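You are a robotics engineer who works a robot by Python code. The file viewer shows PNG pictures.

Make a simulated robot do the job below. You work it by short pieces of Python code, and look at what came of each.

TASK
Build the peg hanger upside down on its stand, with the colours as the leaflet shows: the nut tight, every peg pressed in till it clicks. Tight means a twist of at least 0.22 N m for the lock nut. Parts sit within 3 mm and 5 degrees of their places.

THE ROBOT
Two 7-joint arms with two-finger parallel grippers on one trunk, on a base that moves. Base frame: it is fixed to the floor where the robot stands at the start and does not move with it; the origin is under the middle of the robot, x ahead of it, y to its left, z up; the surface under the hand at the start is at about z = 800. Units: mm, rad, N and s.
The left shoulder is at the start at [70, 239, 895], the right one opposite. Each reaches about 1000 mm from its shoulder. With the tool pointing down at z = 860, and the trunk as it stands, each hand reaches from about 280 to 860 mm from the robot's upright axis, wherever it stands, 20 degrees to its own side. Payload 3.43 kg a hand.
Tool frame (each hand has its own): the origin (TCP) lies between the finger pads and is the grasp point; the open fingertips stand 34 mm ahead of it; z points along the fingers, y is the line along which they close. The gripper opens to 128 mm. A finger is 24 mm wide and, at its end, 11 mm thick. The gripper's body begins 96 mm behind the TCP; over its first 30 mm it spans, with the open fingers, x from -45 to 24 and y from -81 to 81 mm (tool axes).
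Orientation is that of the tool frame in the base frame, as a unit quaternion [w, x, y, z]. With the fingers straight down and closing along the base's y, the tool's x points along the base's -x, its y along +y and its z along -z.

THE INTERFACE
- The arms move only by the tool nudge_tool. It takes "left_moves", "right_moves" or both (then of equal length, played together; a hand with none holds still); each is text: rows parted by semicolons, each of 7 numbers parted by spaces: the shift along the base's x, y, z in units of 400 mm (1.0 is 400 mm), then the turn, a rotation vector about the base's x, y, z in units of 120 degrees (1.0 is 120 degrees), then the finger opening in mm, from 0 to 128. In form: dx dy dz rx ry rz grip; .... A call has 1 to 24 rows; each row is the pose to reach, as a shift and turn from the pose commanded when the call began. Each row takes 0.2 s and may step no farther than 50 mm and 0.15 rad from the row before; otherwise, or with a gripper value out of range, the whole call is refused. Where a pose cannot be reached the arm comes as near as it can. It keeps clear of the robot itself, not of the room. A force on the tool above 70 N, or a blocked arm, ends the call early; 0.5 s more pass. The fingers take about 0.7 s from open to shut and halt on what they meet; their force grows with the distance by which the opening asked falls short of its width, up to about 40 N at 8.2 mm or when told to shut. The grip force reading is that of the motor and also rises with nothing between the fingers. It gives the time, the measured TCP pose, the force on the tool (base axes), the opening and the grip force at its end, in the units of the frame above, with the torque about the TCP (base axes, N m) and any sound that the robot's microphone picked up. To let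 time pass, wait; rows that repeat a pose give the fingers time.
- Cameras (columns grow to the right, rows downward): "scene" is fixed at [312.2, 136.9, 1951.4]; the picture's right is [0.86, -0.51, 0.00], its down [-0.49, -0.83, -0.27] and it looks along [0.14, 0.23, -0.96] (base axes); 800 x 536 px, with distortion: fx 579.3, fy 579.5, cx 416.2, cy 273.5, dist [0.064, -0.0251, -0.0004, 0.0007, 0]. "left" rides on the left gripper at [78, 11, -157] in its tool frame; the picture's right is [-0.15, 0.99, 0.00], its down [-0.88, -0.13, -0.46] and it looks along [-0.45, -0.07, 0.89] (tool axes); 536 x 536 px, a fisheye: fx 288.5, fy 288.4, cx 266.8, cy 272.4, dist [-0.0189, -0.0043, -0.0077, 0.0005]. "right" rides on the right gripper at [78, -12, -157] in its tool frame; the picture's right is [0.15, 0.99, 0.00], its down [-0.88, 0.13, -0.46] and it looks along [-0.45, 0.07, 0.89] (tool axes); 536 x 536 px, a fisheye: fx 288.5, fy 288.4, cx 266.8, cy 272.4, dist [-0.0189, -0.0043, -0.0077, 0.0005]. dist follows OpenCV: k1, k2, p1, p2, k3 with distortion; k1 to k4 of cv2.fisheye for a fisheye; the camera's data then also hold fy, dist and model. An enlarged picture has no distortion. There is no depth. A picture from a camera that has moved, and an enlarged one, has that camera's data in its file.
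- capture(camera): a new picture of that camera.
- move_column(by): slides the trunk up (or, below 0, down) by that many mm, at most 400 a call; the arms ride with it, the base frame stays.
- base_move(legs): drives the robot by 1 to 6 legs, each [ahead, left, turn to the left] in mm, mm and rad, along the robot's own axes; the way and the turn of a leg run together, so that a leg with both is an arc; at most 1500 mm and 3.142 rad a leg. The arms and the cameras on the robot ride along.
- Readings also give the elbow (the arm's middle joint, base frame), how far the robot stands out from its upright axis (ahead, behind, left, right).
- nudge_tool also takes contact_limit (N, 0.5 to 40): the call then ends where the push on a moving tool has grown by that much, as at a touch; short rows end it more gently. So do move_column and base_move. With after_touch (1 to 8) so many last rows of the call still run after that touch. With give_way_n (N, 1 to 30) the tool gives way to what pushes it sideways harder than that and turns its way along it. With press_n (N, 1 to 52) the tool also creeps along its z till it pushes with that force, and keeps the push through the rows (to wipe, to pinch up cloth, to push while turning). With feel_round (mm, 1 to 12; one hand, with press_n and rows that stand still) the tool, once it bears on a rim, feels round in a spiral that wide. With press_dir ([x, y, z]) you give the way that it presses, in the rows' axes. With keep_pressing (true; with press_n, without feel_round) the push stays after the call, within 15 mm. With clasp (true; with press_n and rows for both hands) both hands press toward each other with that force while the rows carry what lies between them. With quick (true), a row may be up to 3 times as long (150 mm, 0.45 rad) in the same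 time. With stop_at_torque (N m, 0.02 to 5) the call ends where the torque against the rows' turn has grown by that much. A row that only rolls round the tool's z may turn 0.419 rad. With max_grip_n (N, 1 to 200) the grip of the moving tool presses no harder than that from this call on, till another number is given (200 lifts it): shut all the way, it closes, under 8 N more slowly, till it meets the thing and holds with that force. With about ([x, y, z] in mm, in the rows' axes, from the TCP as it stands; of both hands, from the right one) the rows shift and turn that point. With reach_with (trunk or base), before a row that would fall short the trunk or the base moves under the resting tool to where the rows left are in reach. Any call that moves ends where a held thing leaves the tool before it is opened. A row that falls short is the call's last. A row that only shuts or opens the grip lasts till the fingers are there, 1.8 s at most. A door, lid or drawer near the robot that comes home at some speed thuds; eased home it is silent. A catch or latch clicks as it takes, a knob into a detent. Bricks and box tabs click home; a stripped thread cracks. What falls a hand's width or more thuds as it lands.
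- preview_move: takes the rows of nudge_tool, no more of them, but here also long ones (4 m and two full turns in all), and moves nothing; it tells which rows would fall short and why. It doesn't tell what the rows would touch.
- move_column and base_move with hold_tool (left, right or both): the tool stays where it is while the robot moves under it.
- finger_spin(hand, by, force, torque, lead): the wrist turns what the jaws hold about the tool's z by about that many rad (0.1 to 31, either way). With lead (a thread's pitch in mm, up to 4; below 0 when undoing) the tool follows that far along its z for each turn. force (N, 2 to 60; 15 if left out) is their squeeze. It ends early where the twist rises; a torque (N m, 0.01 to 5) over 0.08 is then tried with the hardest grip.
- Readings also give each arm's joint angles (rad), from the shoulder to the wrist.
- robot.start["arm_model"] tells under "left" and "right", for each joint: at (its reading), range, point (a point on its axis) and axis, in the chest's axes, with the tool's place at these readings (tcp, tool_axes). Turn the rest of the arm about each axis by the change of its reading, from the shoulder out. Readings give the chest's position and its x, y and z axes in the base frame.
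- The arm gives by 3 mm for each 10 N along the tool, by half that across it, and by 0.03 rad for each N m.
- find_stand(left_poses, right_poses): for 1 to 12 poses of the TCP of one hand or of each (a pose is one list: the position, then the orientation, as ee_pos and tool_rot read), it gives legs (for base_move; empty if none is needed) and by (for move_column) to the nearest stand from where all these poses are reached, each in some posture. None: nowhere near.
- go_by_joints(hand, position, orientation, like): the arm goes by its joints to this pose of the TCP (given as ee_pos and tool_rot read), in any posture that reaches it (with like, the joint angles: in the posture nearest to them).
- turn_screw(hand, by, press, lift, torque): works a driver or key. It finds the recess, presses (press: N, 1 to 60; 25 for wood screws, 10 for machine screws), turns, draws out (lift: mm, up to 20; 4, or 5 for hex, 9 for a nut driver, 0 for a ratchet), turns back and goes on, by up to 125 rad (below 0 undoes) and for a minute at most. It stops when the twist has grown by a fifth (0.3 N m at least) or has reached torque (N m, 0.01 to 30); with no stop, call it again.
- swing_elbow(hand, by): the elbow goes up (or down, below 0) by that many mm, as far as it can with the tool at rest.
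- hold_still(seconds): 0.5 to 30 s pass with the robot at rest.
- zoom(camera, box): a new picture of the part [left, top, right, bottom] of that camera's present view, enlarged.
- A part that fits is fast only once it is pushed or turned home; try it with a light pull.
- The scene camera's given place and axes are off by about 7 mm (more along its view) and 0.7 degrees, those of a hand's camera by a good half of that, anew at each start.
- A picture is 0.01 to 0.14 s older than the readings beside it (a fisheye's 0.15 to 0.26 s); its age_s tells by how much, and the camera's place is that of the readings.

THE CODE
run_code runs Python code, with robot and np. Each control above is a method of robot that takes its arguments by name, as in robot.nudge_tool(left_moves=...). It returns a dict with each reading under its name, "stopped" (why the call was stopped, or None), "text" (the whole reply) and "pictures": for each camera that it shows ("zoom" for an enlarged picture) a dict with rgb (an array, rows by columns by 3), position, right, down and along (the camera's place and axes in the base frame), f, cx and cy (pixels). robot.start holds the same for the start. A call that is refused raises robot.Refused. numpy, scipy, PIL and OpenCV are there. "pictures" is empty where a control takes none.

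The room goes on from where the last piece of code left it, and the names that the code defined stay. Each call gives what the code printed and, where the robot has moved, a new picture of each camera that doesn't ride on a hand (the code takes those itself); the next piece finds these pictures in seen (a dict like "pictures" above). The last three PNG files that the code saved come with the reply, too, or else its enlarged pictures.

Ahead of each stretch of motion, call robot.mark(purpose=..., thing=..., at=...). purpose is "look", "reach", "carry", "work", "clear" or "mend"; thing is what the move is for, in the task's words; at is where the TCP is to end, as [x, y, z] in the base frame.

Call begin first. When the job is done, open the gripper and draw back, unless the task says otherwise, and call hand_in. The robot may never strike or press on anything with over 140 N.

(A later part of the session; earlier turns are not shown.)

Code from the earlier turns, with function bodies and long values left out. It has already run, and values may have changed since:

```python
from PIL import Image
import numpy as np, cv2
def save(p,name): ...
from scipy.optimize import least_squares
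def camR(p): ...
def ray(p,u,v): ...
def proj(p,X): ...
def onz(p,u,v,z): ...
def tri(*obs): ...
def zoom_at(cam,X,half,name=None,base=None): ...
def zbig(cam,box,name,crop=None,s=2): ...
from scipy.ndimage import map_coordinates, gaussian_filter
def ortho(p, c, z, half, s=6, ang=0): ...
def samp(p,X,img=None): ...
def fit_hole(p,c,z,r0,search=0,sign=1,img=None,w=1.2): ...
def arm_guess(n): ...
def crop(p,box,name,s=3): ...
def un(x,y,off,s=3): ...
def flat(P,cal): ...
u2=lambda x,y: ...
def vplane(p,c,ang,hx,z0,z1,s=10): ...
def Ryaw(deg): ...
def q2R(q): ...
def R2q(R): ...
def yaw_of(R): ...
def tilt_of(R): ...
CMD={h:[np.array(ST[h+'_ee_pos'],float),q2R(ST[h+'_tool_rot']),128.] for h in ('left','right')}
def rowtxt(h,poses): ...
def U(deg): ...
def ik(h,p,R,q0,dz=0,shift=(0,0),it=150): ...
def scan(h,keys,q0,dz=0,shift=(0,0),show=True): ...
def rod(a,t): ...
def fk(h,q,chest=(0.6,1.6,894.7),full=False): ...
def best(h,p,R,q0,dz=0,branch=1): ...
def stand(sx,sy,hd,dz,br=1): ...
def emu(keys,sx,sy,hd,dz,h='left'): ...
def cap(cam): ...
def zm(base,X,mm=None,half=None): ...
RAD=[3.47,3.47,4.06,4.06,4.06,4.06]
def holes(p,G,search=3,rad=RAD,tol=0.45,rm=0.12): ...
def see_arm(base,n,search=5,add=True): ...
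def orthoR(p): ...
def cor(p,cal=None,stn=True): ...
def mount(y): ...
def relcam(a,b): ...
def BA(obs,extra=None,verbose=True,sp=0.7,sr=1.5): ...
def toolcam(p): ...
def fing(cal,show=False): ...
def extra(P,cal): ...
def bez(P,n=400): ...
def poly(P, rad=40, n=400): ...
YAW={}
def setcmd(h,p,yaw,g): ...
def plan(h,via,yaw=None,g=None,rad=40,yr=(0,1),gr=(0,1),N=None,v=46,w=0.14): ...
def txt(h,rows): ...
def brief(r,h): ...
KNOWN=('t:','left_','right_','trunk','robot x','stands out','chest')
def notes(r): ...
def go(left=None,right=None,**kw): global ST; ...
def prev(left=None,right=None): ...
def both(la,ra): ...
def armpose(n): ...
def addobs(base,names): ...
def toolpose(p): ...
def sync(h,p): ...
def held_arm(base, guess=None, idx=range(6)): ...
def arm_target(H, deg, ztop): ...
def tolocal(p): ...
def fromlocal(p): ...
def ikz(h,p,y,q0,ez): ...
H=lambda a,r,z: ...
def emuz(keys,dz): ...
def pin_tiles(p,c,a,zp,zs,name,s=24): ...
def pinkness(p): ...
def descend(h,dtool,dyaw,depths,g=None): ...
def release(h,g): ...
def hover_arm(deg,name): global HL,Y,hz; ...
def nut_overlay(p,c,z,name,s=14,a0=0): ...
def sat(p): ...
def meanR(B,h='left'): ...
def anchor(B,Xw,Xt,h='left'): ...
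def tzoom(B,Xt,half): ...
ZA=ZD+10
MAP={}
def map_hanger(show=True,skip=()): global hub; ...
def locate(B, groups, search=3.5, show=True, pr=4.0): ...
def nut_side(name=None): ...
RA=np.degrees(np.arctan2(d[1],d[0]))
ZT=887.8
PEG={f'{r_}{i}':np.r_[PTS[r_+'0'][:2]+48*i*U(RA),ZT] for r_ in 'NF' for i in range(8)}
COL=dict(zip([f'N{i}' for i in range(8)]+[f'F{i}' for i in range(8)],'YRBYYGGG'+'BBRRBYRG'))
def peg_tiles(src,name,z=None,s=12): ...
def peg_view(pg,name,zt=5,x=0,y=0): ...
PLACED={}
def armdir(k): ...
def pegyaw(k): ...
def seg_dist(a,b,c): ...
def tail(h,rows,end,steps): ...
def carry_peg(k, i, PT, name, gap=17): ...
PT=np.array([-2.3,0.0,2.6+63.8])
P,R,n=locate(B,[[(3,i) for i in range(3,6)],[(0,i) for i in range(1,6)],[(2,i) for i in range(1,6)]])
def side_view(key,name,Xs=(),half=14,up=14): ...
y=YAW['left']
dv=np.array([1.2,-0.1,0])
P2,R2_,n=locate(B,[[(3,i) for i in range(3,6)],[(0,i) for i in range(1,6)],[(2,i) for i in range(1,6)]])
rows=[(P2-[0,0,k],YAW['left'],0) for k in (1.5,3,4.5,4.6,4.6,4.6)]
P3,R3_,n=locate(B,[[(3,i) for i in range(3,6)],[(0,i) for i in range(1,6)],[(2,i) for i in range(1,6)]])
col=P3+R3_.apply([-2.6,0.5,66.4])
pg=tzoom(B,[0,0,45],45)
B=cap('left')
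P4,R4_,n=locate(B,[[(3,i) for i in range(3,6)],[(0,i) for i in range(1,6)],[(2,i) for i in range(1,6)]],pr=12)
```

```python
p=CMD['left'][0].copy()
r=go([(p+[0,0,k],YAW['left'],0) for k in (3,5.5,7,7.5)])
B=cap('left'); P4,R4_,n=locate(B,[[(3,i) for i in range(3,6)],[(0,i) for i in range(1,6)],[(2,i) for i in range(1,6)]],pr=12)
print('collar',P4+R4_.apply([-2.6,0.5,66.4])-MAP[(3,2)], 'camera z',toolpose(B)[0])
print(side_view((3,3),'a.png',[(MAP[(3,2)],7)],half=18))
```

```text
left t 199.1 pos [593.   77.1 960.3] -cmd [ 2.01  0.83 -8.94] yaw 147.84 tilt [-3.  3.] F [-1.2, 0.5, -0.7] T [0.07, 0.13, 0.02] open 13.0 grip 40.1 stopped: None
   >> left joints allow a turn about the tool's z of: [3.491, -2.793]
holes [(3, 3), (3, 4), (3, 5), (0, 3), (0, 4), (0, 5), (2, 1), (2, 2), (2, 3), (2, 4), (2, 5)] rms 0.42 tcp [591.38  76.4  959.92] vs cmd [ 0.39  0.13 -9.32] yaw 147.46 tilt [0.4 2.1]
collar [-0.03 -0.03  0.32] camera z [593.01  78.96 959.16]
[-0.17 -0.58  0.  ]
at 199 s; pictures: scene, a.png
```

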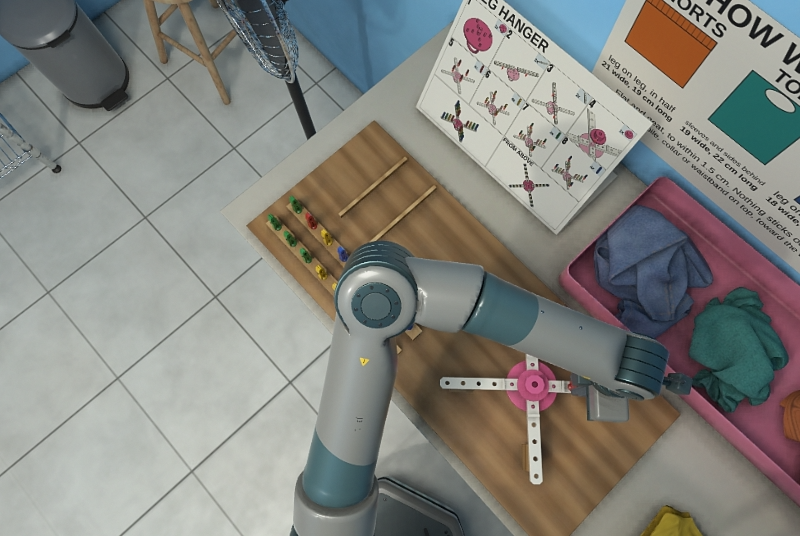

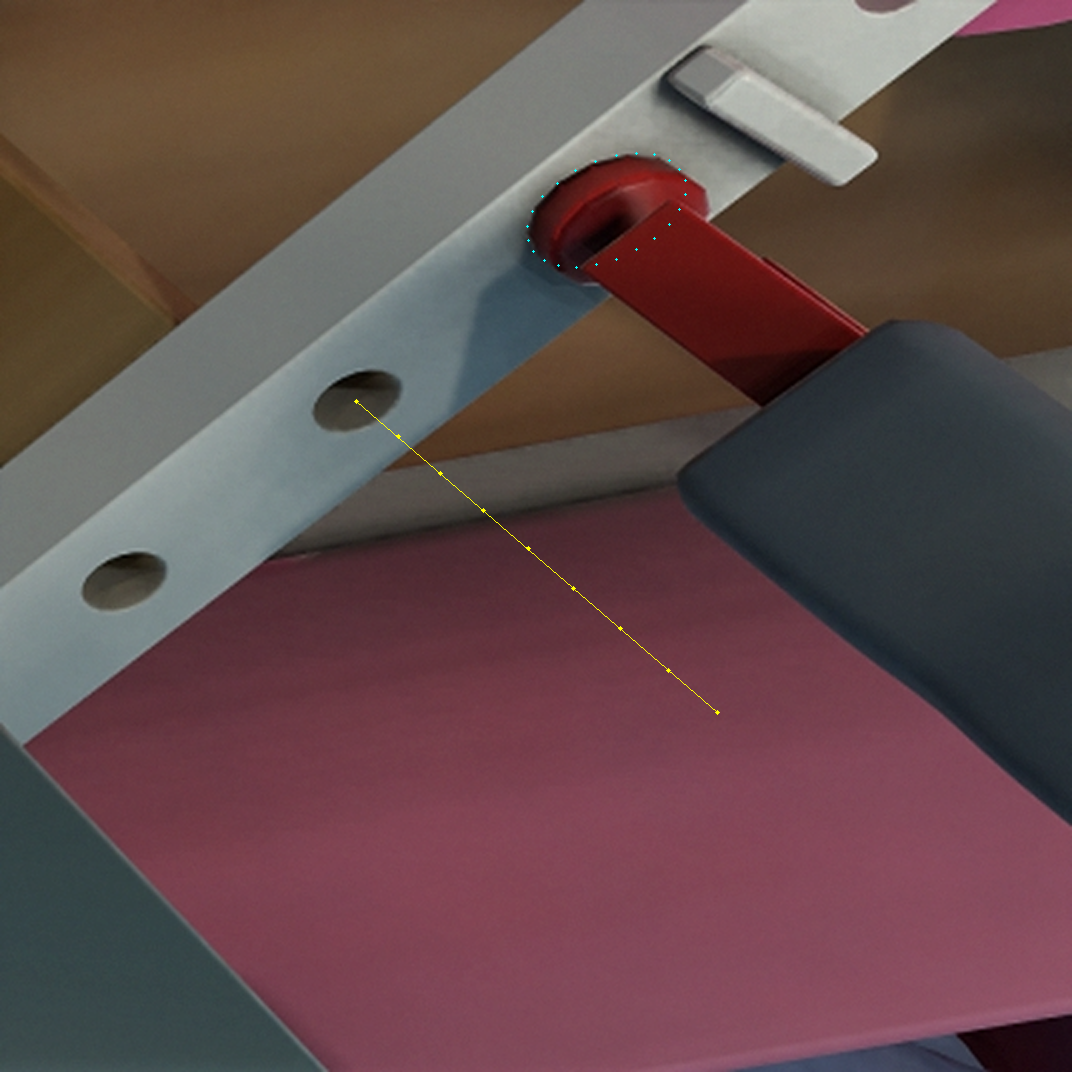

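```python
p=CMD['left'][0].copy()
r=go([(p+[0,0,k],YAW['left'],0) for k in (1.0,1.6)])
B=cap('left'); P4,R4_,n=locate(B,[[(3,i) for i in range(3,6)],[(0,i) for i in range(1,6)],[(2,i) for i in range(1,6)]],pr=12)
print('collar',P4+R4_.apply([-2.6,0.5,66.4])-MAP[(3,2)], 'camera z',toolpose(B)[0])
print(side_view((3,3),'a.png',[(MAP[(3,2)],7)],half=18))
```

```text
left t 200.0 pos [592.6  76.7 961.8] -cmd [ 1.61  0.43 -9.04] yaw 147.84 tilt [-2.  1.] F [-1.3, 0.8, -2.2] T [0.07, 0.06, -0.01] open 13.0 grip 40.1 stopped: None
   >> left joints allow a turn about the tool's z of: [3.491, -2.793]
holes [(3, 3), (3, 4), (3, 5), (0, 3), (0, 4), (0, 5), (2, 1), (2, 2), (2, 3), (2, 4), (2, 5)] rms 0.26 tcp [591.75  75.83 959.79] vs cmd [  0.76  -0.44 -11.04] yaw 147.22 tilt [9.1 7.3]
collar [ 0.01 -0.02  0.23] camera z [591.65  78.75 962.24]
[1.98 2.   0.  ]
at 200 s; pictures: scene, a.png
```

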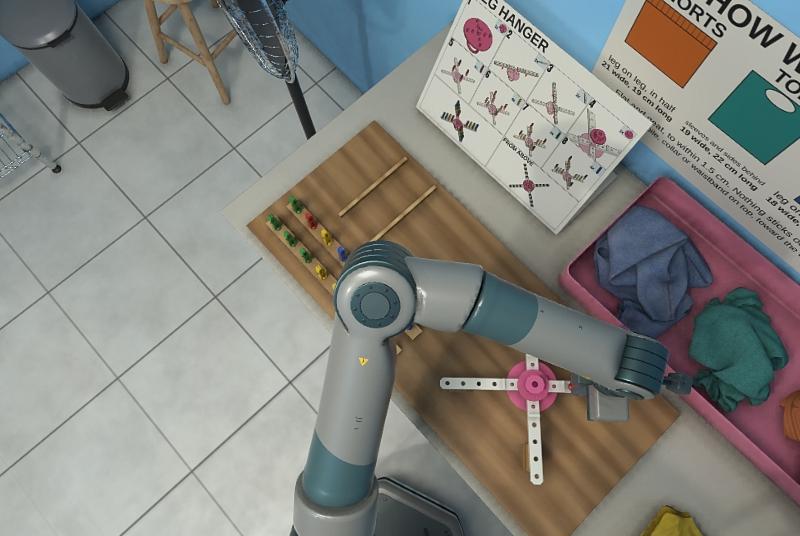

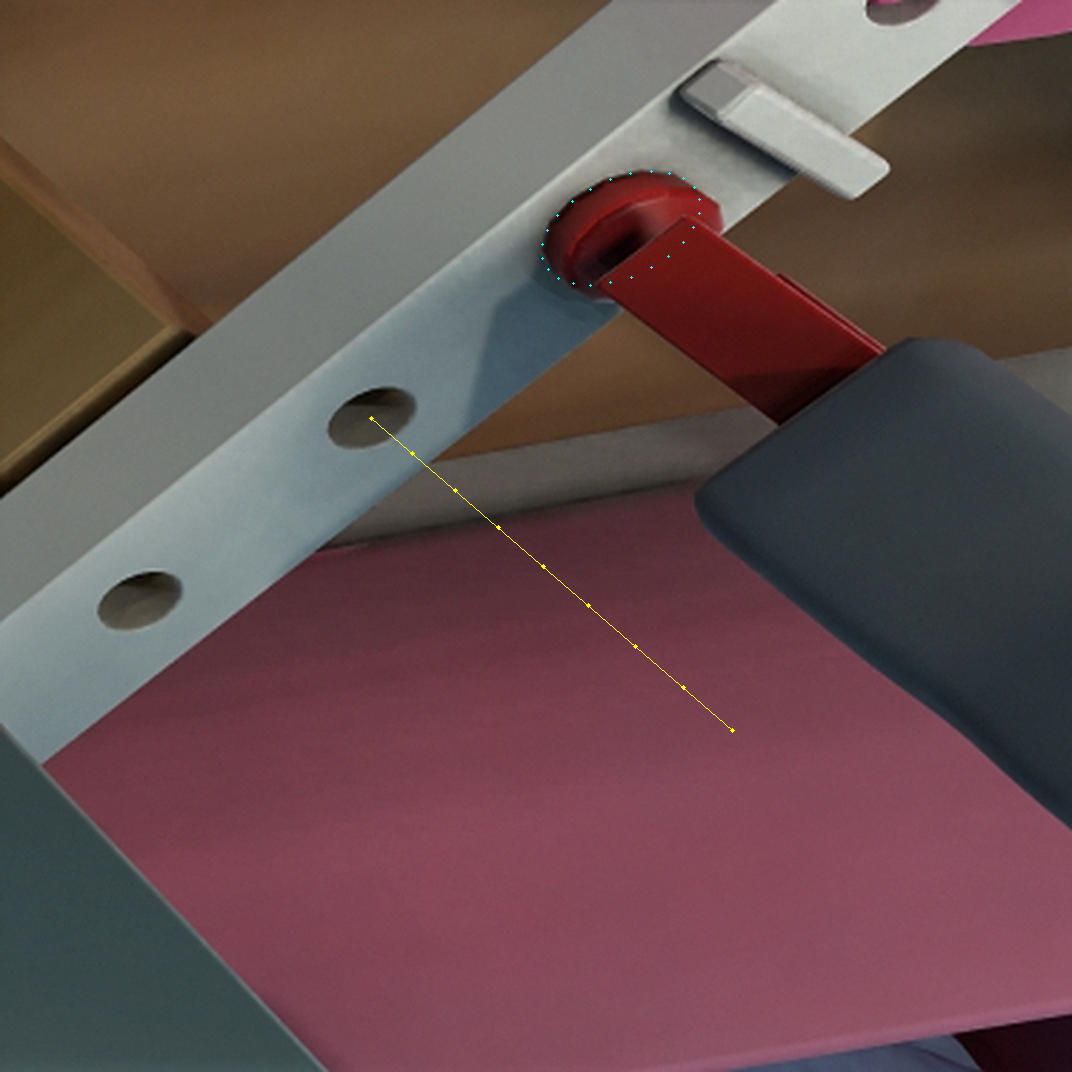

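```python
MAP0={k:v.copy() for k,v in MAP.items()}
PLACED[(3,2)]='R'
NAME={'R':'red peg','Y':'yellow peg','G':'green peg','B':'blue peg'}
def remap(show=True):
    S=cap('scene'); got={}
    for k in range(4):
        G={(k,i):MAP[(k,i)] for i in range(1,6) if (k,i) not in PLACED}
        ps=zm(S,(MAP[(k,1)]+MAP[(k,5)])/2,half=46); got.update(holes(ps,G,search=4.5,rad={q:RAD[q[1]] for q in G}))
    ks=list(got)
    if len(ks)<3: print('remap: too few',ks); return S
    A=np.array([MAP0[q][:2] for q in ks]); Q=np.array([got[q][0][:2] for q in ks]); c0=np.array([531.1,113.7])
    def tf(x,A): return (A-c0)@np.array([[np.cos(x[2]),np.sin(x[2])],[-np.sin(x[2]),np.cos(x[2])]])+c0+x[:2]
    f=least_squares(lambda x:(tf(x,A)-Q).ravel(),[0,0,0.],loss='soft_l1',f_scale=0.15)
    for q in MAP: MAP[q]=np.r_[tf(f.x,MAP0[q][None,:2])[0],ZA]
    if show: print('remap',len(ks),'shift',f.x[:2],'turn %.2f deg'%np.degrees(f.x[2]),'max res %.2f'%abs(f.fun).max())
    return S
def path_ok(rows,p0,PT=None,margin=5,skip=None):
    Q=np.array([p0]+[r_[0] for r_ in rows]); Q=np.vstack([np.linspace(Q[i],Q[i+1],8) for i in range(len(Q)-1)])
    obs=[(MAP[q][:2],9,957.5) for q in PLACED if q!=skip]+[(np.array([531.1,113.7]),28,914)]
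    for c,rr,top in obs:
        d=np.linalg.norm(Q[:,:2]-c,axis=1); end=np.minimum(np.linalg.norm(Q[:,:2]-Q[-1,:2],axis=1),np.linalg.norm(Q[:,:2]-Q[0,:2],axis=1))<4
        if np.any((d<rr+30+margin)&(Q[:,2]-34<top+margin)&~end): return False
        if PT is not None and np.any((d<rr+8+margin)&(Q[:,2]-PT[2]-9<top+margin)&~end): return False
    return True
GOFF=np.array([0,0,6.0])
def fetch(k,pre=()):
    global PT,CUR
    G=PEG[k]+GOFF; rows=list(pre)
    if rows: CMD_=CMD['left'][0].copy(); 
    p=rows[-1][0].copy() if rows else CMD['left'][0].copy()
    sv=[CMD['left'][0].copy(),CMD['left'][2]]
    rows+=[(p,YAW['left'],27)]
    CMD['left'][0]=p; CMD['left'][2]=27
    zf=max(p[2]+44,1003)
    body=plan('left',[[*p[:2],zf],[*G[:2],zf],G+[0,0,16]],yaw=RA,g=30,rad=[20,65],yr=(0.13,0.75))
    body=tail('left',body,G,(6,0))
    CMD['left'][0],CMD['left'][2]=sv
    if not path_ok(body,p): print('path not clear'); return
    rows+=body; rows.append((G,RA,0))
    if len(rows)>24: print('too long',len(rows)); return
    if not robot.preview_move(left_moves=txt('left',rows))['text'].startswith('every'): prev(rows); return
    robot.mark(purpose='reach',thing=NAME[COL[k]],at=list(map(float,G)))
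    r=go(rows); CUR=k
    B=cap('left'); zt=np.mean([r['left_ee_pos'][2],toolpose(B)[0][2]])-ZT
    PT=np.array([0,0,zt+63.8]); PT[:2]=collar_fit(B,PT,'a.png'); print('peg top at tool z %.1f'%zt,'collar',PT)
    remap(); return r
def collar_fit(B,PT,name=None,extra=None):
    pg=tzoom(B,[PT[0]+4,PT[1],PT[2]],24); t=toolcam(pg); f=pg['rgb'].astype(float); s=f.sum(2,keepdims=True)+25
    ch=[gaussian_filter(c,1.0) for c in (f[...,0]/s[...,0]*3,f[...,1]/s[...,0]*3,f[...,2]/s[...,0]*3,0.35*np.log(s[...,0]))]
    col={'R':[1,-.5,-.5,-.5],'G':[-.7,1,-.3,-.5],'B':[-.6,-.4,1,-.5],'Y':[.5,.5,-1.2,-.1]}[COL[CUR]]
    g=sum(w*c for w,c in zip(col,ch))
    th=np.radians(np.arange(-58,56,4)); Uv=np.c_[np.cos(th),np.sin(th)]
    d=np.array([(a,b) for a in np.arange(-4,4.01,0.1) for b in np.arange(-2,2.01,0.1)])+PT[:2]
    def ring(rr):
        Pn=(d[:,None]+Uv[None]*rr).reshape(-1,2); return samp(t,np.c_[Pn,np.full(len(Pn),PT[2])],g).reshape(len(d),-1)
    sc=ring(6.65)+ring(6.3)-ring(7.25)-ring(7.6); sc=(np.sign(sc)*np.sqrt(abs(sc))).mean(1); c=d[np.argmax(sc)]
    if name:
        im=np.clip(ortho(t,c+[3,0],PT[2],13,20)*1.5,0,255).astype(np.uint8).copy()
        for a in np.radians(np.arange(0,360,10)): cv2.circle(im,(int(round(200+139*np.cos(a))),int(round(260+139*np.sin(a)))),1,(255,255,255),-1)
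        if extra is not None:
            o,dd=t['position'],np.array(extra)-t['position']; k_=(PT[2]-o[2])/dd[2]; e=o+dd*k_
            for a in np.radians(np.arange(0,360,15)): cv2.circle(im,(int(round(200+20*(e[0]-c[0]+4.06*k_*np.cos(a)))),int(round(260-20*(e[1]-c[1]+4.06*k_*np.sin(a))))),1,(255,0,255),-1)
        Image.fromarray(im).save(name)
    return c
setcmd('left',[592.3,77.3,961.9],147.9,0)
r=fetch('F3',pre=[(np.array([592.3,77.3,960.0]),147.9,0)])
```

```text
path not clear
at 200 s; pictures: none, as the robot has not moved
```

```python
def plan(h,via,yaw=None,g=None,rad=40,yr=(0,1),gr=(0,1),N=None,v=47,w=0.145,start=None,bend=0.6,ease=(.45,.7,.3)):
    p0,_,g0=CMD[h]; y0=YAW[h]
    if start: p0,y0,g0=start
    yaw=y0 if yaw is None else yaw; g=g0 if g is None else g
    Q=poly([p0]+list(via),rad); u=np.linspace(0,1,len(Q))
    Y=y0+(yaw-y0)*np.clip((u-yr[0])/(yr[1]-yr[0]),0,1); G=g0+(g-g0)*np.clip((u-gr[0])/(gr[1]-gr[0]),0,1)
    D=np.diff(Q,axis=0); L=np.linalg.norm(D,axis=1); Dn=D/(L[:,None]+1e-12)
    kap=np.r_[0,np.arccos(np.clip((Dn[1:]*Dn[:-1]).sum(1),-1,1))]; kap=gaussian_filter(kap,3)
    c=np.r_[0,np.cumsum(np.maximum.reduce([L/v,abs(np.radians(np.diff(Y)))/w,kap/bend])+1e-9)]
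    def prof(n):
        s=np.ones(n)
        if n>=3: s[0]=ease[0]; s[-1]=ease[2]
        if n>=5: s[-2]=ease[1]
        return s
    n=1
    while prof(n).sum()<c[-1]: n+=1
    n=max(n,N or 0); t=np.cumsum(prof(n))/prof(n).sum()*c[-1]
    return [(np.array([np.interp(k,c,Q[:,j]) for j in range(3)]),float(np.interp(k,c,Y)),float(np.interp(k,c,G))) for k in t]
INRACK=set(PEG)-{'F2'}
def path_ok(rows,p0,PT=None,margin=4):
    Q=np.array([p0]+[r_[0] for r_ in rows]); Q=np.vstack([np.linspace(Q[i],Q[i+1],8) for i in range(len(Q)-1)])
    obs=[(MAP[q][:2],9,957.5) for q in PLACED]+[(np.array([531.1,113.7]),28,914)]+[(PEG[q][:2],9,888.5) for q in INRACK]
    end=np.minimum(np.linalg.norm(Q[:,:2]-Q[-1,:2],axis=1),np.linalg.norm(Q[:,:2]-Q[0,:2],axis=1))<3
    for c,rr,top in obs:
        d=np.linalg.norm(Q[:,:2]-c,axis=1)
        if np.any((d<rr+28+margin)&(Q[:,2]-34<top+margin)&~end): return False
        if PT is not None and np.any((d<rr+8+margin)&(Q[:,2]-PT[2]-9<top+margin)&~end): return False
    return True
def reach_ok(rows):
    t=robot.preview_move(left_moves=txt('left',rows))['text']
    if not t.startswith('every'): print(t)
    return t.startswith('every') and len(rows)<=24
def fetch(k,pre=()):
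    global PT,CUR
    G=PEG[k]+GOFF; rows=list(pre); p=rows[-1][0].copy() if rows else CMD['left'][0].copy()
    rows+=[(p,YAW['left'],27)]
    for zf in (1012,1020,1030,1040):
        body=plan('left',[[*p[:2],zf],[*G[:2],zf],G+[0,0,14]],yaw=RA,g=30,rad=[25,70],yr=(0.13,0.75),start=(p,YAW['left'],27),ease=(.45,.8,.5))
        body=tail('left',body,G,(4,0))
        if path_ok(body,p): break
    else: print('path not clear'); return
    rows+=body; rows.append((G,RA,0))
    if not reach_ok(rows): print('not moved',len(rows)); return
    robot.mark(purpose='reach',thing=NAME[COL[k]],at=list(map(float,G)))
    r=go(rows); CUR=k; INRACK.discard(k)
    B=cap('left'); zt=np.mean([r['left_ee_pos'][2],toolpose(B)[0][2]])-ZT
    PT=np.array([0,0,zt+63.8]); PT[:2]=collar_fit(B,PT,'a.png'); print(len(rows),'rows; zf',zf,'peg top at tool z %.1f'%zt,'collar',PT)
    remap(); return r
r=fetch('F3',pre=[(np.array([592.3,77.3,960.0]),147.9,0)])
```

```text
left t 205.9 pos [361.3 467.2 893.8] -cmd [-1.65  0.82  0.  ] yaw 103.49 tilt [ 2. -1.] F [0.5, 0.4, 0.4] T [0.02, -0.01, 0.02] open 12.8 grip 40.2 stopped: None
   >> left joints allow a turn about the tool's z of: [1.745, -4.712]
21 rows; zf 1012 peg top at tool z 5.8 collar [ 0.1  -1.3  69.62]
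remap 19 shift [ 0.39 -0.47] turn 0.68 deg max res 0.16
at 206 s; pictures: scene, a.png
```

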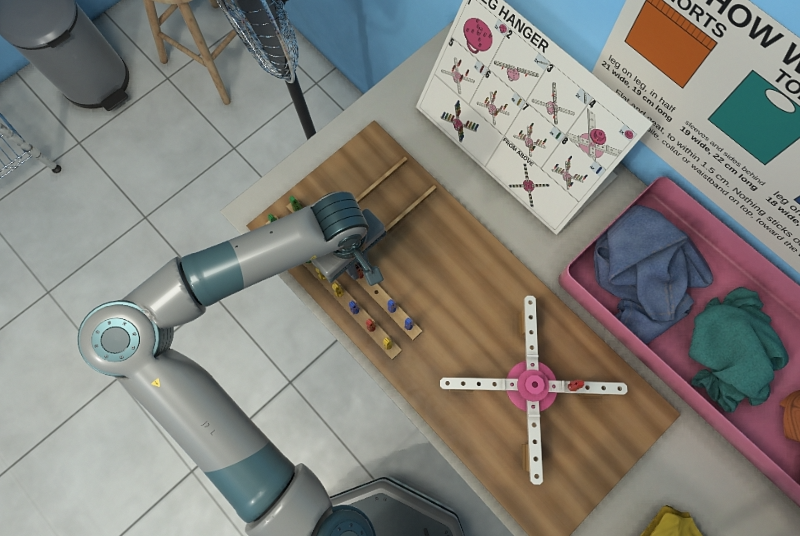

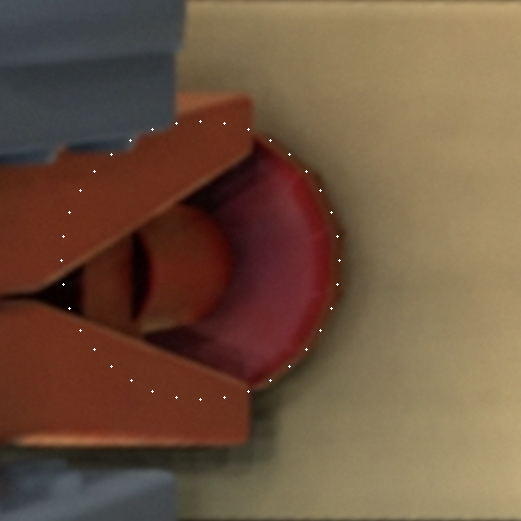

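```python
def lm_groups():
    gs=[[(k,i) for i in range(1,6) if (k,i) not in PLACED] for k in range(4)]; return [g for g in gs if g]
def visible(B,keys):
    out=[]
    for q in keys:
        c=cor(B); uv=proj(c,MAP[q])[0]; d=(MAP[q]-c['position'])@c['along']
        if d>0 and 10<uv[0]<526 and 10<uv[1]<350 and np.hypot(uv[0]-267,uv[1]-272)<290: out.append(q)
    return out
def measure(key,name='a.png',side='b.png'):
    global PT,PH,RH
    B=cap('left'); gs=[visible(B,g) for g in lm_groups()]; gs=[[q for q in g if q!=key] for g in gs]
    PH,RH,n=locate(B,[g for g in gs if g],search=4)
    Ht=RH.inv().apply(MAP[key]-PH); PT[:2]=collar_fit(B,PT,name,extra=Ht)
    col=PH+RH.apply(PT); tip=PH+RH.apply(PT+[0,(PT[1]+0.15)*0.15,8])
    print('collar in tool',PT,'hole - tip',MAP[key]-tip,'collar gap %.1f'%(col[2]-ZA))
    if side:
        try: side_view(key,side,[(col,7),(tip,3.5)],half=14); Image.open(side).resize((536,536)).save(side)
        except Exception as e: print('side view',e)
    return MAP[key]-tip,col[2]-ZA
def bring(key,gap=15):
    global KEY,DV,GAP
    y=pegyaw(key[0]); T=MAP[key]+[0,0,gap]-Ryaw(y).apply(PT); p=CMD['left'][0].copy()
    for zf in (1010,1020,1030,1042,1050,1060,1070):
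        rows=plan('left',[[*p[:2],zf],[*T[:2],zf],T+[0,0,12]],yaw=y,rad=[65,30],yr=(0.2,0.8),ease=(.3,.8,.5))
        rows=tail('left',rows,T,(6,2.5,0.7,0))
        if path_ok(rows,p,PT): break
    else: print('path not clear'); return
    if not reach_ok(rows): print('not moved',len(rows)); return
    robot.mark(purpose='carry',thing=NAME[COL[CUR]],at=list(map(float,T)))
    r=go(rows); KEY=key; print(len(rows),'rows; zf',zf)
    DV,GAP=measure(key)
bring((2,2))
```

```text
left t 210.4 pos [494.6  55.9 977.7] -cmd [-0.88 -0.12 -0.12] yaw 59.90 tilt [ 1. -2.] F [1.3, -0.8, 0.4] T [0.0, 0.01, 0.01] open 12.8 grip 39.9 stopped: None
   >> left joints allow a turn about the tool's z of: [2.094, -4.189]
20 rows; zf 1010
holes [(1, 2), (1, 3), (1, 4), (1, 5), (2, 3), (2, 4), (2, 5), (3, 3), (3, 4), (3, 5)] rms 0.38 tcp [494.45  55.66 978.72] vs cmd [-1.04 -0.36  0.91] yaw 59.88 tilt [1.6 0.5]
collar in tool [-0.3  -0.9  69.62] hole - tip [ 1.12 -0.26 -7.91] collar gap 15.9
at 210 s; pictures: scene, a.png, b.png
```

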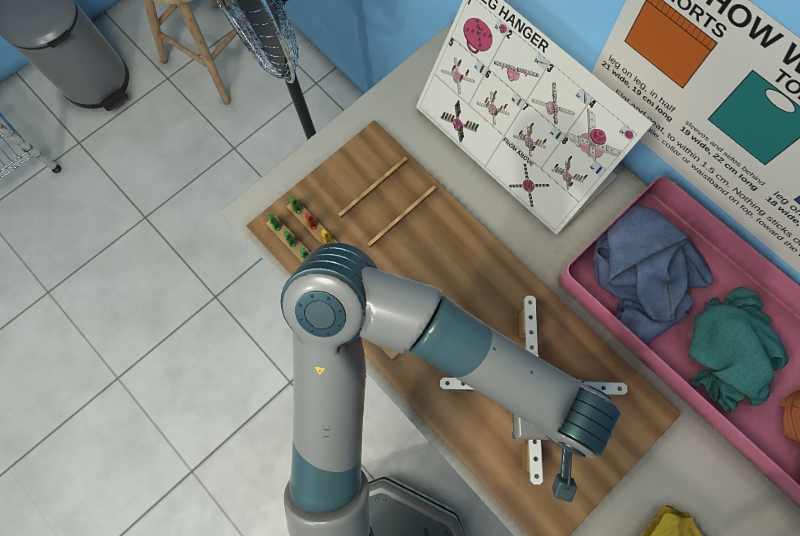

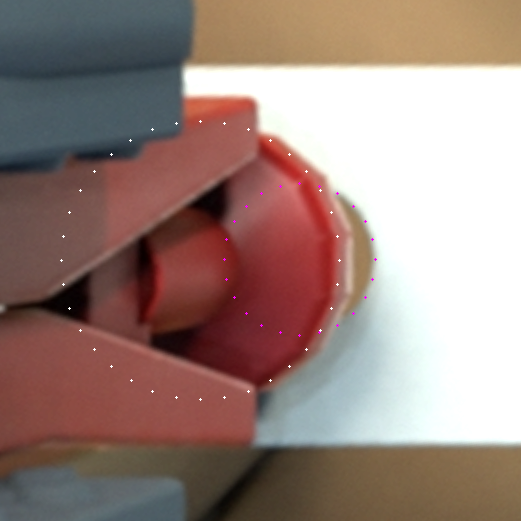

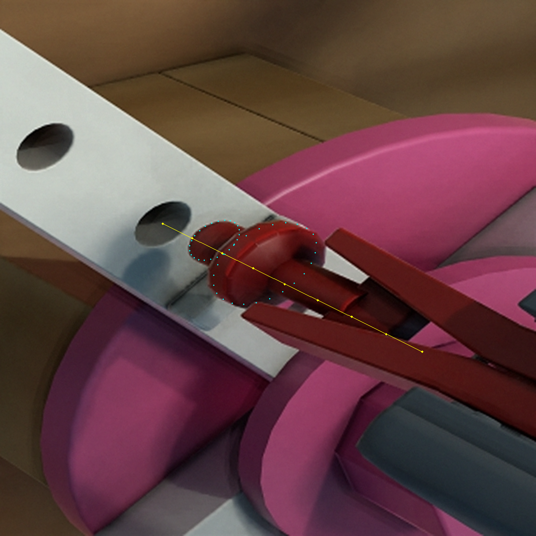

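```python
def insert(dv,limit=16,check=True):
    y=YAW['left']; P0=PH.copy(); CMD['left']=[P0.copy(),Ryaw(y),0]; d=np.r_[dv[:2],0]
    dep=[1.5,4]+list(np.arange(7,GAP-3,3.0)); dep+=list(np.arange(dep[-1]+2.5,GAP+10.6,2.0))
    rows=[(P0+d-[0,0,k],y,0) for k in dep]
    robot.mark(purpose='work',thing=NAME[COL[CUR]],at=list(map(float,P0+d-[0,0,GAP])))
    r=go(rows,None,contact_limit=limit)
    return after(r)
def after(r):
    B=cap('left'); gs=[[q for q in visible(B,g) if q!=KEY] for g in lm_groups()]
    P,R,n=locate(B,[g for g in gs if g],search=4,show=False); e=P+R.apply(PT)-MAP[KEY]
    snap='snap' in r['text'] or 'click' in r['text']
    print('snap' if snap else 'NO SNAP','collar - hole',e,'landmarks',n)
    # the command lies below the hand by what it still presses
    CMD['left'][0]=np.mean([P,toolpose(B)[0],r['left_ee_pos']],0)-[0,0,max(r['left_force'][2],0)/2.3]
    if snap and e[2]<1.2: PLACED[KEY]=COL[CUR]
    return snap,e
PT[0]=0.2
insert([1.3,0.1])
side_view((2,3),'b.png',[(MAP[KEY],7)],half=18); Image.open('b.png').resize((536,536)).save('b.png')
```

```text
left t 213.0 pos [496.3  54.8 964.3] -cmd [0. 0. 0.] yaw 59.84 tilt [2. 4.] F [0.1, 1.4, 0.3] T [0.03, 0.06, 0.0] open 12.8 grip 40.1 stopped: stopped in row 11 (left hand): the force on the tool changed by as much as was asked; the commanded pose now lies on the row's line, as far along as the tool got
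   >> left joints allow a turn about the tool's z of: [2.094, -4.189]
   >> heard: snap
   >> stopped in row 11 (left hand): the force on the tool changed by as much as was asked; the commanded pose now lies on the row's line, as far along as the tool got
snap collar - hole [ 0.29 -0.5   0.79] landmarks 11
at 213 s; pictures: scene, b.png
```

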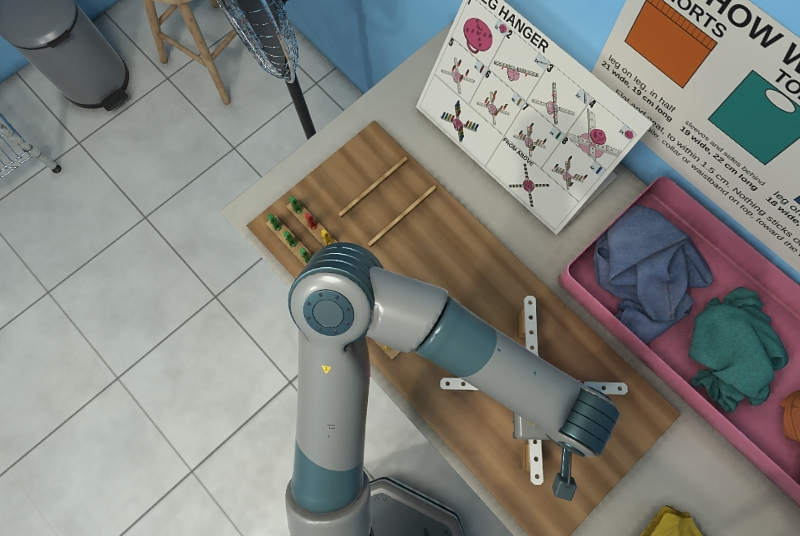

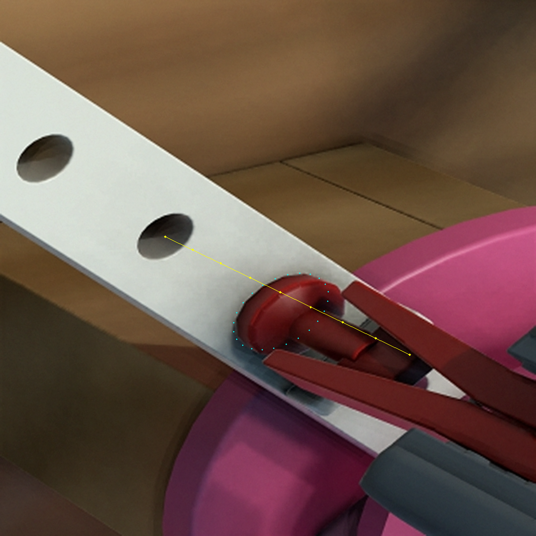

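```python
def measure(key,name='a.png',side='b.png'):
    global PT,PH,RH
    B=cap('left'); gs=[visible(B,g) for g in lm_groups()]; gs=[[q for q in g if q!=key] for g in gs]
    PH,RH,n=locate(B,[g for g in gs if g],search=4)
    Ht=RH.inv().apply(MAP[key]-PH); xr=PT[0]; c=collar_fit(B,PT,name,extra=Ht)
    PT[1]=c[1]; PT[0]=np.clip(xr+0.1,c[0],c[0]+0.65)
    col=PH+RH.apply(PT); tip=PH+RH.apply(PT+[0,(PT[1]+0.15)*0.15,8])
    print('collar x rack/hover',xr.round(2),c[0].round(2),'in tool',PT,'hole - tip',MAP[key]-tip,'collar gap %.1f'%(col[2]-ZA))
    if side:
        try: side_view(key,side,[(col,7),(tip,3.5)],half=14); Image.open(side).resize((536,536)).save(side)
        except Exception as e: print('side view',e)
    return MAP[key]-tip,col[2]-ZA
def brief(r,h):
    R=q2R(r[h+'_tool_rot'])
    print(h,'t',r['t'],'pos',np.array(r[h+'_ee_pos']),'-cmd',np.array(r[h+'_ee_pos'])-CMD[h][0],'yaw %.2f'%yaw_of(R),'tilt',tilt_of(R).round(0),'F',r[h+'_force'],'open',r[h+'_opening'],'grip',r[h+'_finger_force'])
KNOWN=KNOWN+('left joints','right joints')
def nxt(k,key):
    r=fetch(k)
    if r is None: return
    if not(11.5<r['left_opening']<14.5) or r['stopped']: print('odd grip'); return
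    bring(key)
nxt('F6',(0,2))
```

```text
left t 218.9 pos [328.6 607.  891.7] -cmd [-0.55  0.64 -2.1 ] yaw 103.65 tilt [-2.  1.] F [-0.2, -0.8, 0.8] open 12.9 grip 39.8
23 rows; zf 1012 peg top at tool z 4.4 collar [ 0.4  -0.5  68.15]
remap 18 shift [ 0.58 -0.88] turn 0.84 deg max res 0.15
left t 223.3 pos [566.8 170.6 977.2] -cmd [ 0.05 -0.68  0.85] yaw 59.23 tilt [-4. -0.] F [0.5, 0.4, -0.3] open 12.8 grip 40.1
21 rows; zf 1010
holes [(0, 1), (1, 1), (1, 2), (1, 3), (1, 4), (1, 5), (2, 1), (2, 4), (3, 1), (3, 4), (3, 5)] rms 0.62 tcp [567.57 170.22 977.21] vs cmd [ 0.82 -1.06  0.85] yaw 59.26 tilt [-1.7  1.3]
collar x rack/hover 0.4 1.4 in tool [ 1.4   0.9  68.15] hole - tip [ 1.12  1.25 -7.86] collar gap 15.9
at 223 s; pictures: scene, a.png, b.png
```

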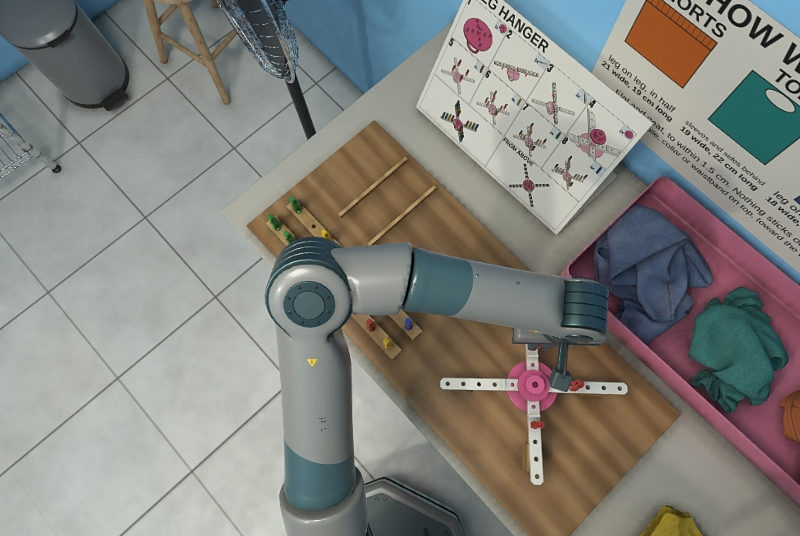

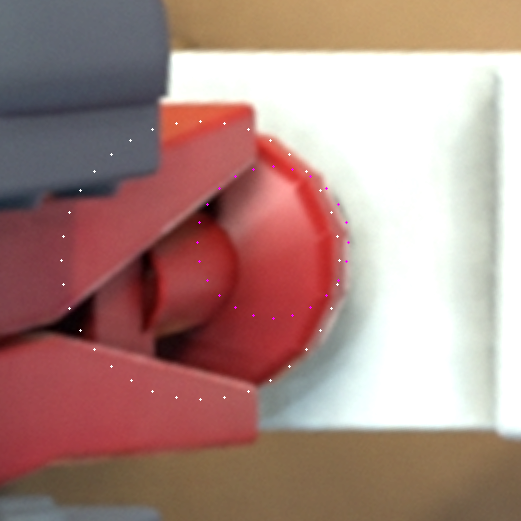

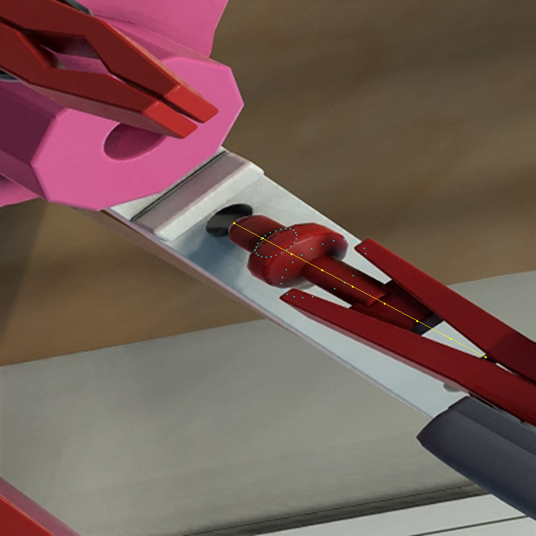

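```python
B=cap('left'); pg=tzoom(B,[0,0,40],45); crop(pg,(0,0,536,536),'c.png',2); peg_view(pg,'a.png',8.4,0.5,0)
Rb=cap('right'); pz=zm(Rb,MAP[KEY]+[0,0,35],half=22); Image.fromarray(np.clip(pz['rgb']*1.7,0,255).astype(np.uint8)).resize((1072,1072),Image.LANCZOS).save('b.png')
```

```text
at 223 s; pictures: c.png, a.png, b.png
```

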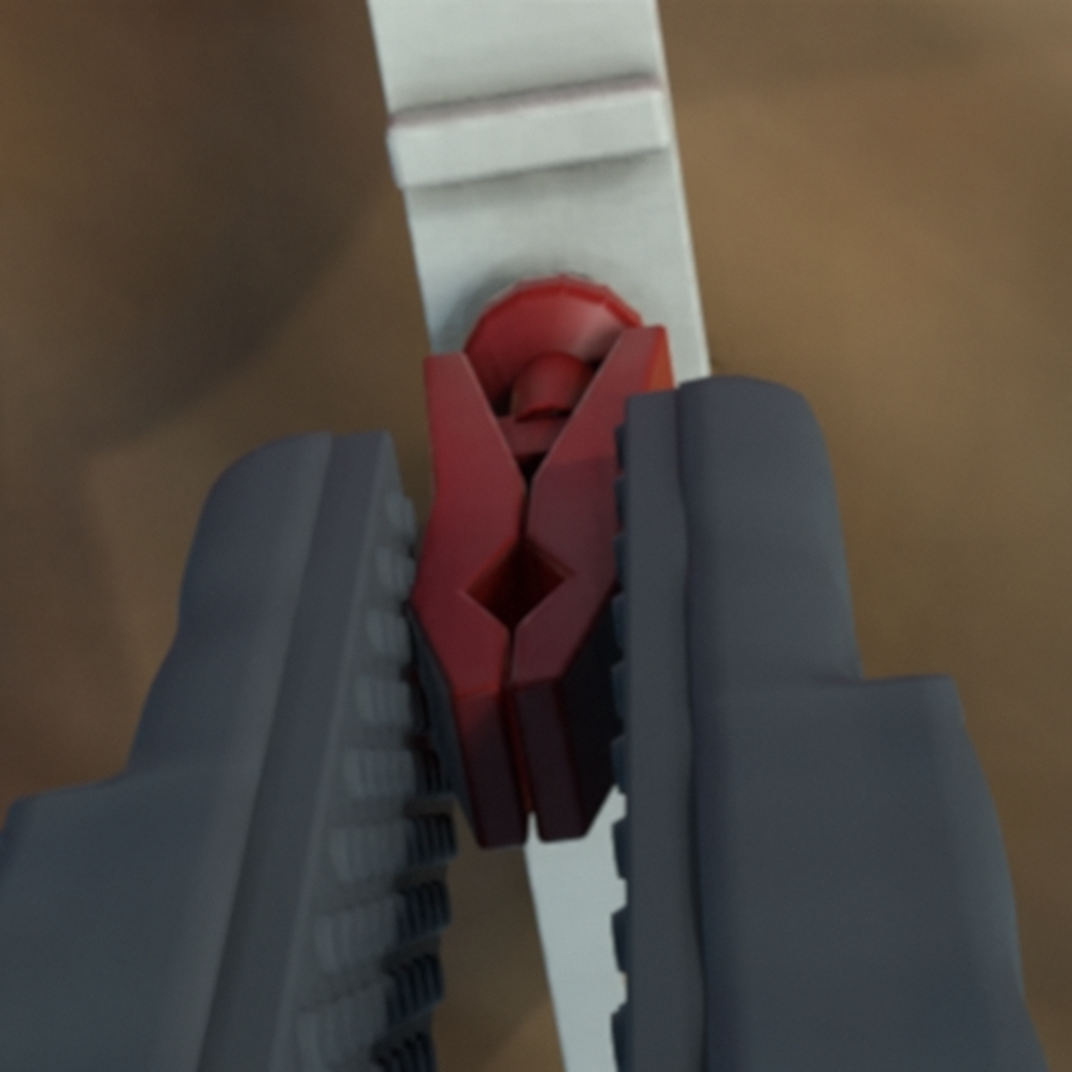

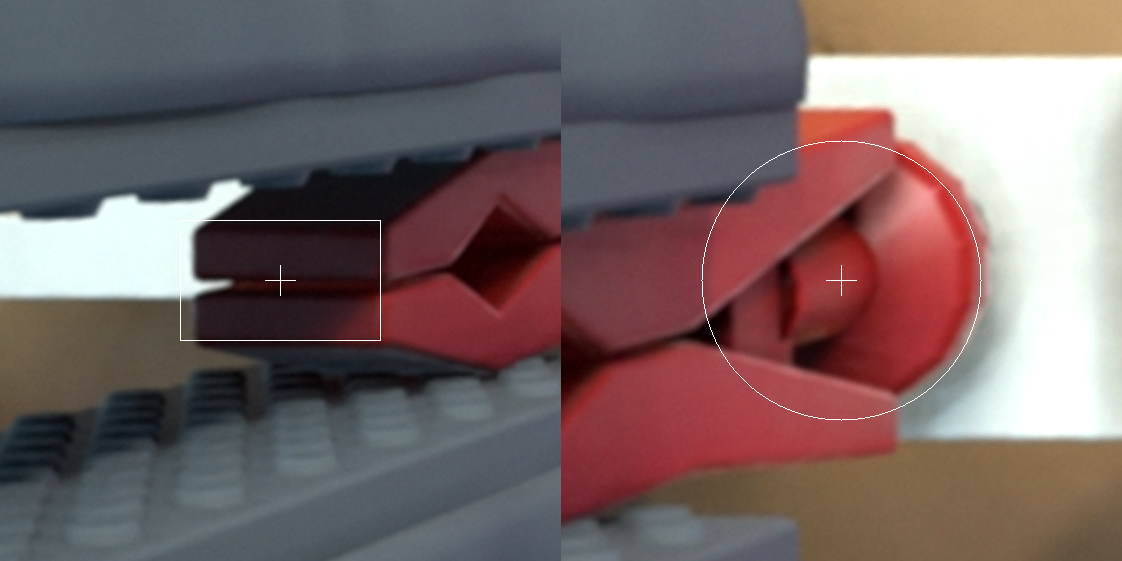

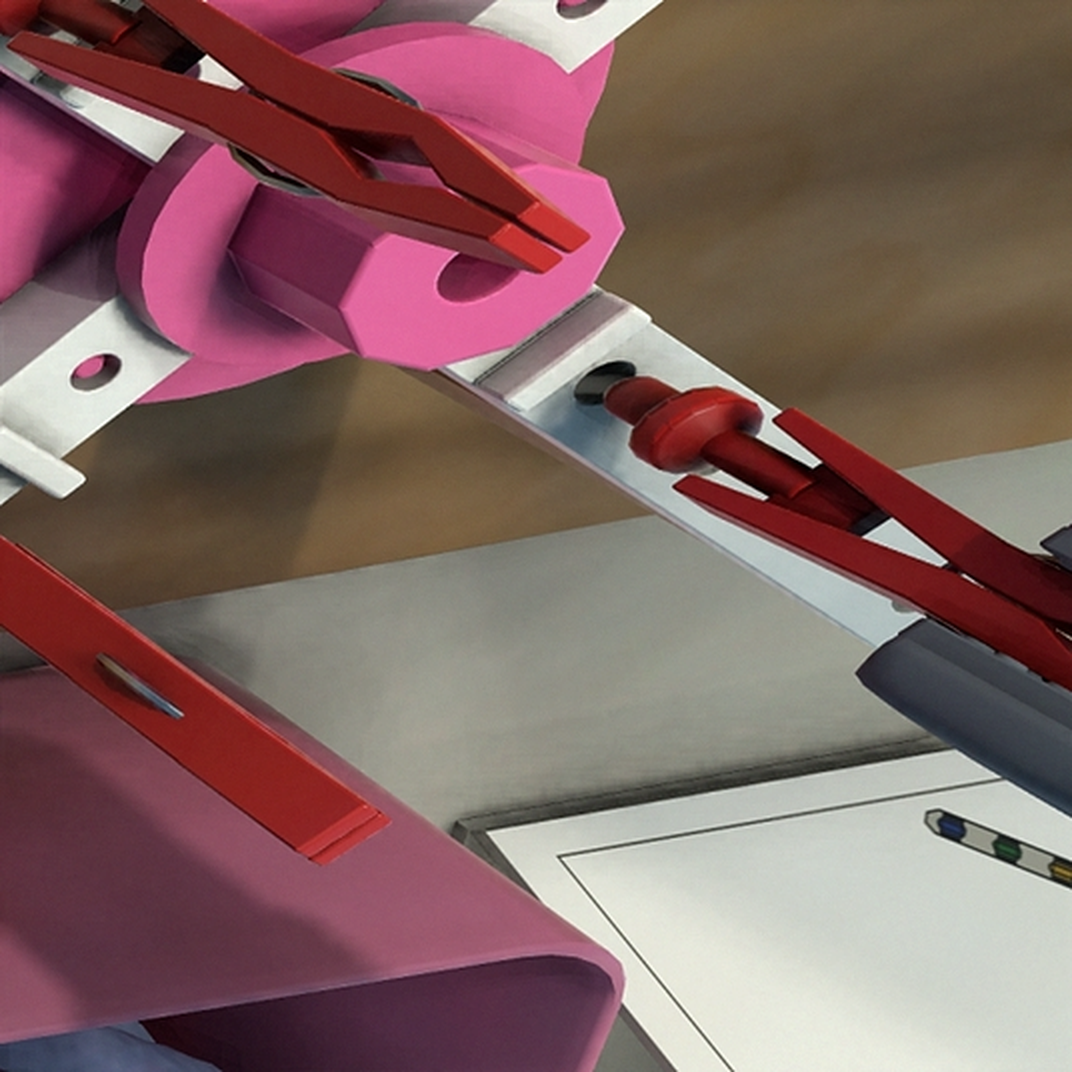

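```python
def right_cam():
    Rb=cap('right'); gs=[visible(Rb,g) for g in lm_groups()]
    c=cor(Rb); offs=[]
    for g in gs:
        if not g: continue
        Xs=np.array([MAP[q] for q in g]); p=zm(Rb,Xs.mean(0),half=34)
        o=holes(p,{q:MAP[q] for q in g},search=4,rad={q:RAD[q[1]] for q in g},rm=0.15,tol=0.3); offs+=[o[q][0]-MAP[q] for q in o]
    offs=np.array(offs); off=np.median(offs,0) if len(offs) else np.zeros(3)
    return Rb,off,(len(offs),np.abs(offs-off).max(0)[:2] if len(offs) else None)
def side_view(key,name,Xs=(),half=14,up=14,size=804):
    Rb,off,info=right_cam(); pz=zm(Rb,MAP[key]+[0,0,up],half=half); c=cor(pz); s=size/536
    im=cv2.resize(np.clip(pz['rgb'].astype(float)*1.7,0,255).astype(np.uint8),(size,size),interpolation=cv2.INTER_CUBIC)
    def px(X): return tuple(np.round((proj(c,np.array(X)+off)[0]+.5)*s-.5).astype(int))
    cv2.line(im,px(MAP[key]),px(MAP[key]+[0,0,30]),(255,255,255),1)
    for z in range(0,31,5): cv2.circle(im,px(MAP[key]+[0,0,z]),2,(255,255,255),-1)
    for X,rr in Xs:
        for th in range(0,360,15): cv2.circle(im,px(np.array(X)+np.r_[rr*U(th),0]),1,(0,255,255),-1)
    Image.fromarray(im).save(name); return off,info
PT=np.array([0.5,0.55,72.2]); col=PH+RH.apply(PT); tip=PH+RH.apply(PT+[0,0.1,8])
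print(side_view(KEY,'a.png',[(col,7),(tip,3.5),(MAP[KEY],4.08)],half=12),MAP[KEY]-tip)
```

```text
(array([-0.66, -1.13,  0.  ]), (7, array([0.18, 0.28]))) [ 0.32  0.69 -3.81]
at 223 s; pictures: a.png
```

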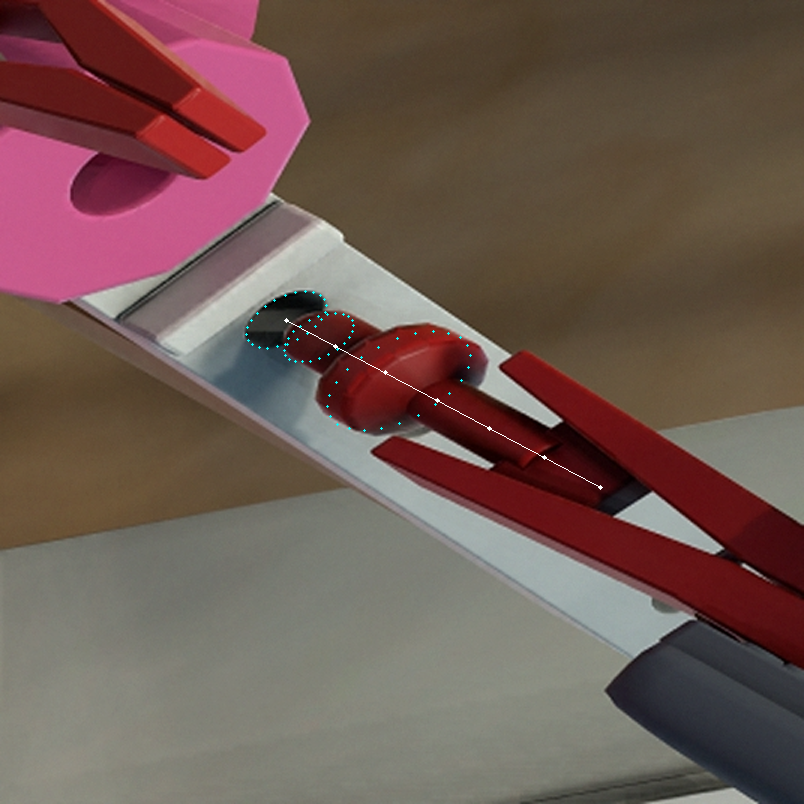

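```python
def bring(key,gap=16):
    global KEY,DV,GAP
    y=pegyaw(key[0]); T=MAP[key]+[0,0,gap]-Ryaw(y).apply(PT); p=CMD['left'][0].copy(); y0=YAW['left']
    lead=[(p+[0,0,k],y0,0) for k in (3,7,13)]
    for zf in (1010,1020,1030,1042,1050,1060,1070):
        rows=lead+plan('left',[[*p[:2],zf],[*T[:2],zf],T+[0,0,12]],yaw=y,rad=[65,30],yr=(0.18,0.8),ease=(.4,.8,.5),start=lead[-1])
        rows=tail('left',rows,T,(5.5,1.8,0))
        if path_ok(rows,p,PT): break
    else: print('path not clear'); return
    robot.mark(purpose='carry',thing=NAME[COL[CUR]],at=list(map(float,T)))
    if len(rows)>24:
        if not reach_ok(rows[3:]): print('not moved',len(rows)); return
        go(rows[:3]); rows=rows[3:]
    elif not reach_ok(rows): print('not moved',len(rows)); return
    r=go(rows); KEY=key; print(len(rows),'rows; zf',zf)
    DV,GAP=measure(key)
def measure(key,name='a.png',side='b.png'):
    global PT,PH,RH
    B=cap('left'); gs=[visible(B,g) for g in lm_groups()]; gs=[[q for q in g if q!=key] for g in gs]
    PH,RH,n=locate(B,[g for g in gs if g],search=4)
    Ht=RH.inv().apply(MAP[key]-PH); xr=PT[0]; c=collar_fit(B,PT,name,extra=Ht)
    PT[1]=c[1]; PT[0]=np.clip(xr+0.1,c[0],c[0]+0.65)
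    return aim(key,side,'collar x rack/hover %.1f %.1f'%(xr,c[0]))
def aim(key,side='b.png',msg=''):
    col=PH+RH.apply(PT); tip=PH+RH.apply(PT+[0,(PT[1]+0.15)*0.15,8])
    print(msg,'in tool',PT,'hole - tip',MAP[key]-tip,'collar gap %.1f'%(col[2]-ZA))
    if side:
        try: print('side',side_view(key,side,[(col,7),(tip,3.5),(MAP[key],4.08)],half=12,size=640))
        except Exception as e: print('side view',e)
    return MAP[key]-tip,col[2]-ZA
DV,GAP=aim(KEY,None)
snap,e=insert(DV)
if KEY in PLACED: nxt('N1',(1,2))
```

```text
in tool [ 0.5   0.55 72.2 ] hole - tip [ 0.32  0.69 -3.81] collar gap 11.8
left t 225.7 pos [566.5 172.4 967.1] -cmd [0. 0. 0.] yaw 59.23 tilt [-7.  1.] F [-0.3, -1.7, 1.6] open 12.8 grip 40.2
   >> heard: snap
   >> stopped in row 10 (left hand): the force on the tool changed by as much as was asked; the commanded pose now lies on the row's line, as far along as the tool got
snap collar - hole [-0.01 -0.13  1.06] landmarks 11
left t 230.2 pos [332.1 360.8 893.6] -cmd [ 0.13  0.84 -0.2 ] yaw 103.65 tilt [-2.  4.] F [-0.1, 0.0, -0.1] open 13.0 grip 40.4
17 rows; zf 1012 peg top at tool z 6.3 collar [ 0.2   0.1  70.07]
remap 17 shift [0.44 0.02] turn 1.04 deg max res 0.15
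left t 234.4 pos [473.7 150.3 978.9] -cmd [ 0.44  1.39 -0.37] yaw 149.73 tilt [6. 0.] F [0.5, 0.4, 0.6] open 13.0 grip 40.1
18 rows; zf 1010
holes [(0, 1), (0, 4), (0, 5), (1, 1), (2, 1), (2, 4), (2, 5), (3, 1), (3, 4)] rms 0.94 tcp [473.52 148.4  979.65] vs cmd [ 0.26 -0.52  0.38] yaw 149.82 tilt [6.7 4.1]
collar x rack/hover 0.2 0.0 in tool [ 0.3  -0.1  70.07] hole - tip [-0.12 -0.12 -8.38] collar gap 16.4
side (array([-0.66, -1.23,  0.  ]), (7, array([0.16, 0.26])))
at 234 s; pictures: scene, a.png, b.png
```

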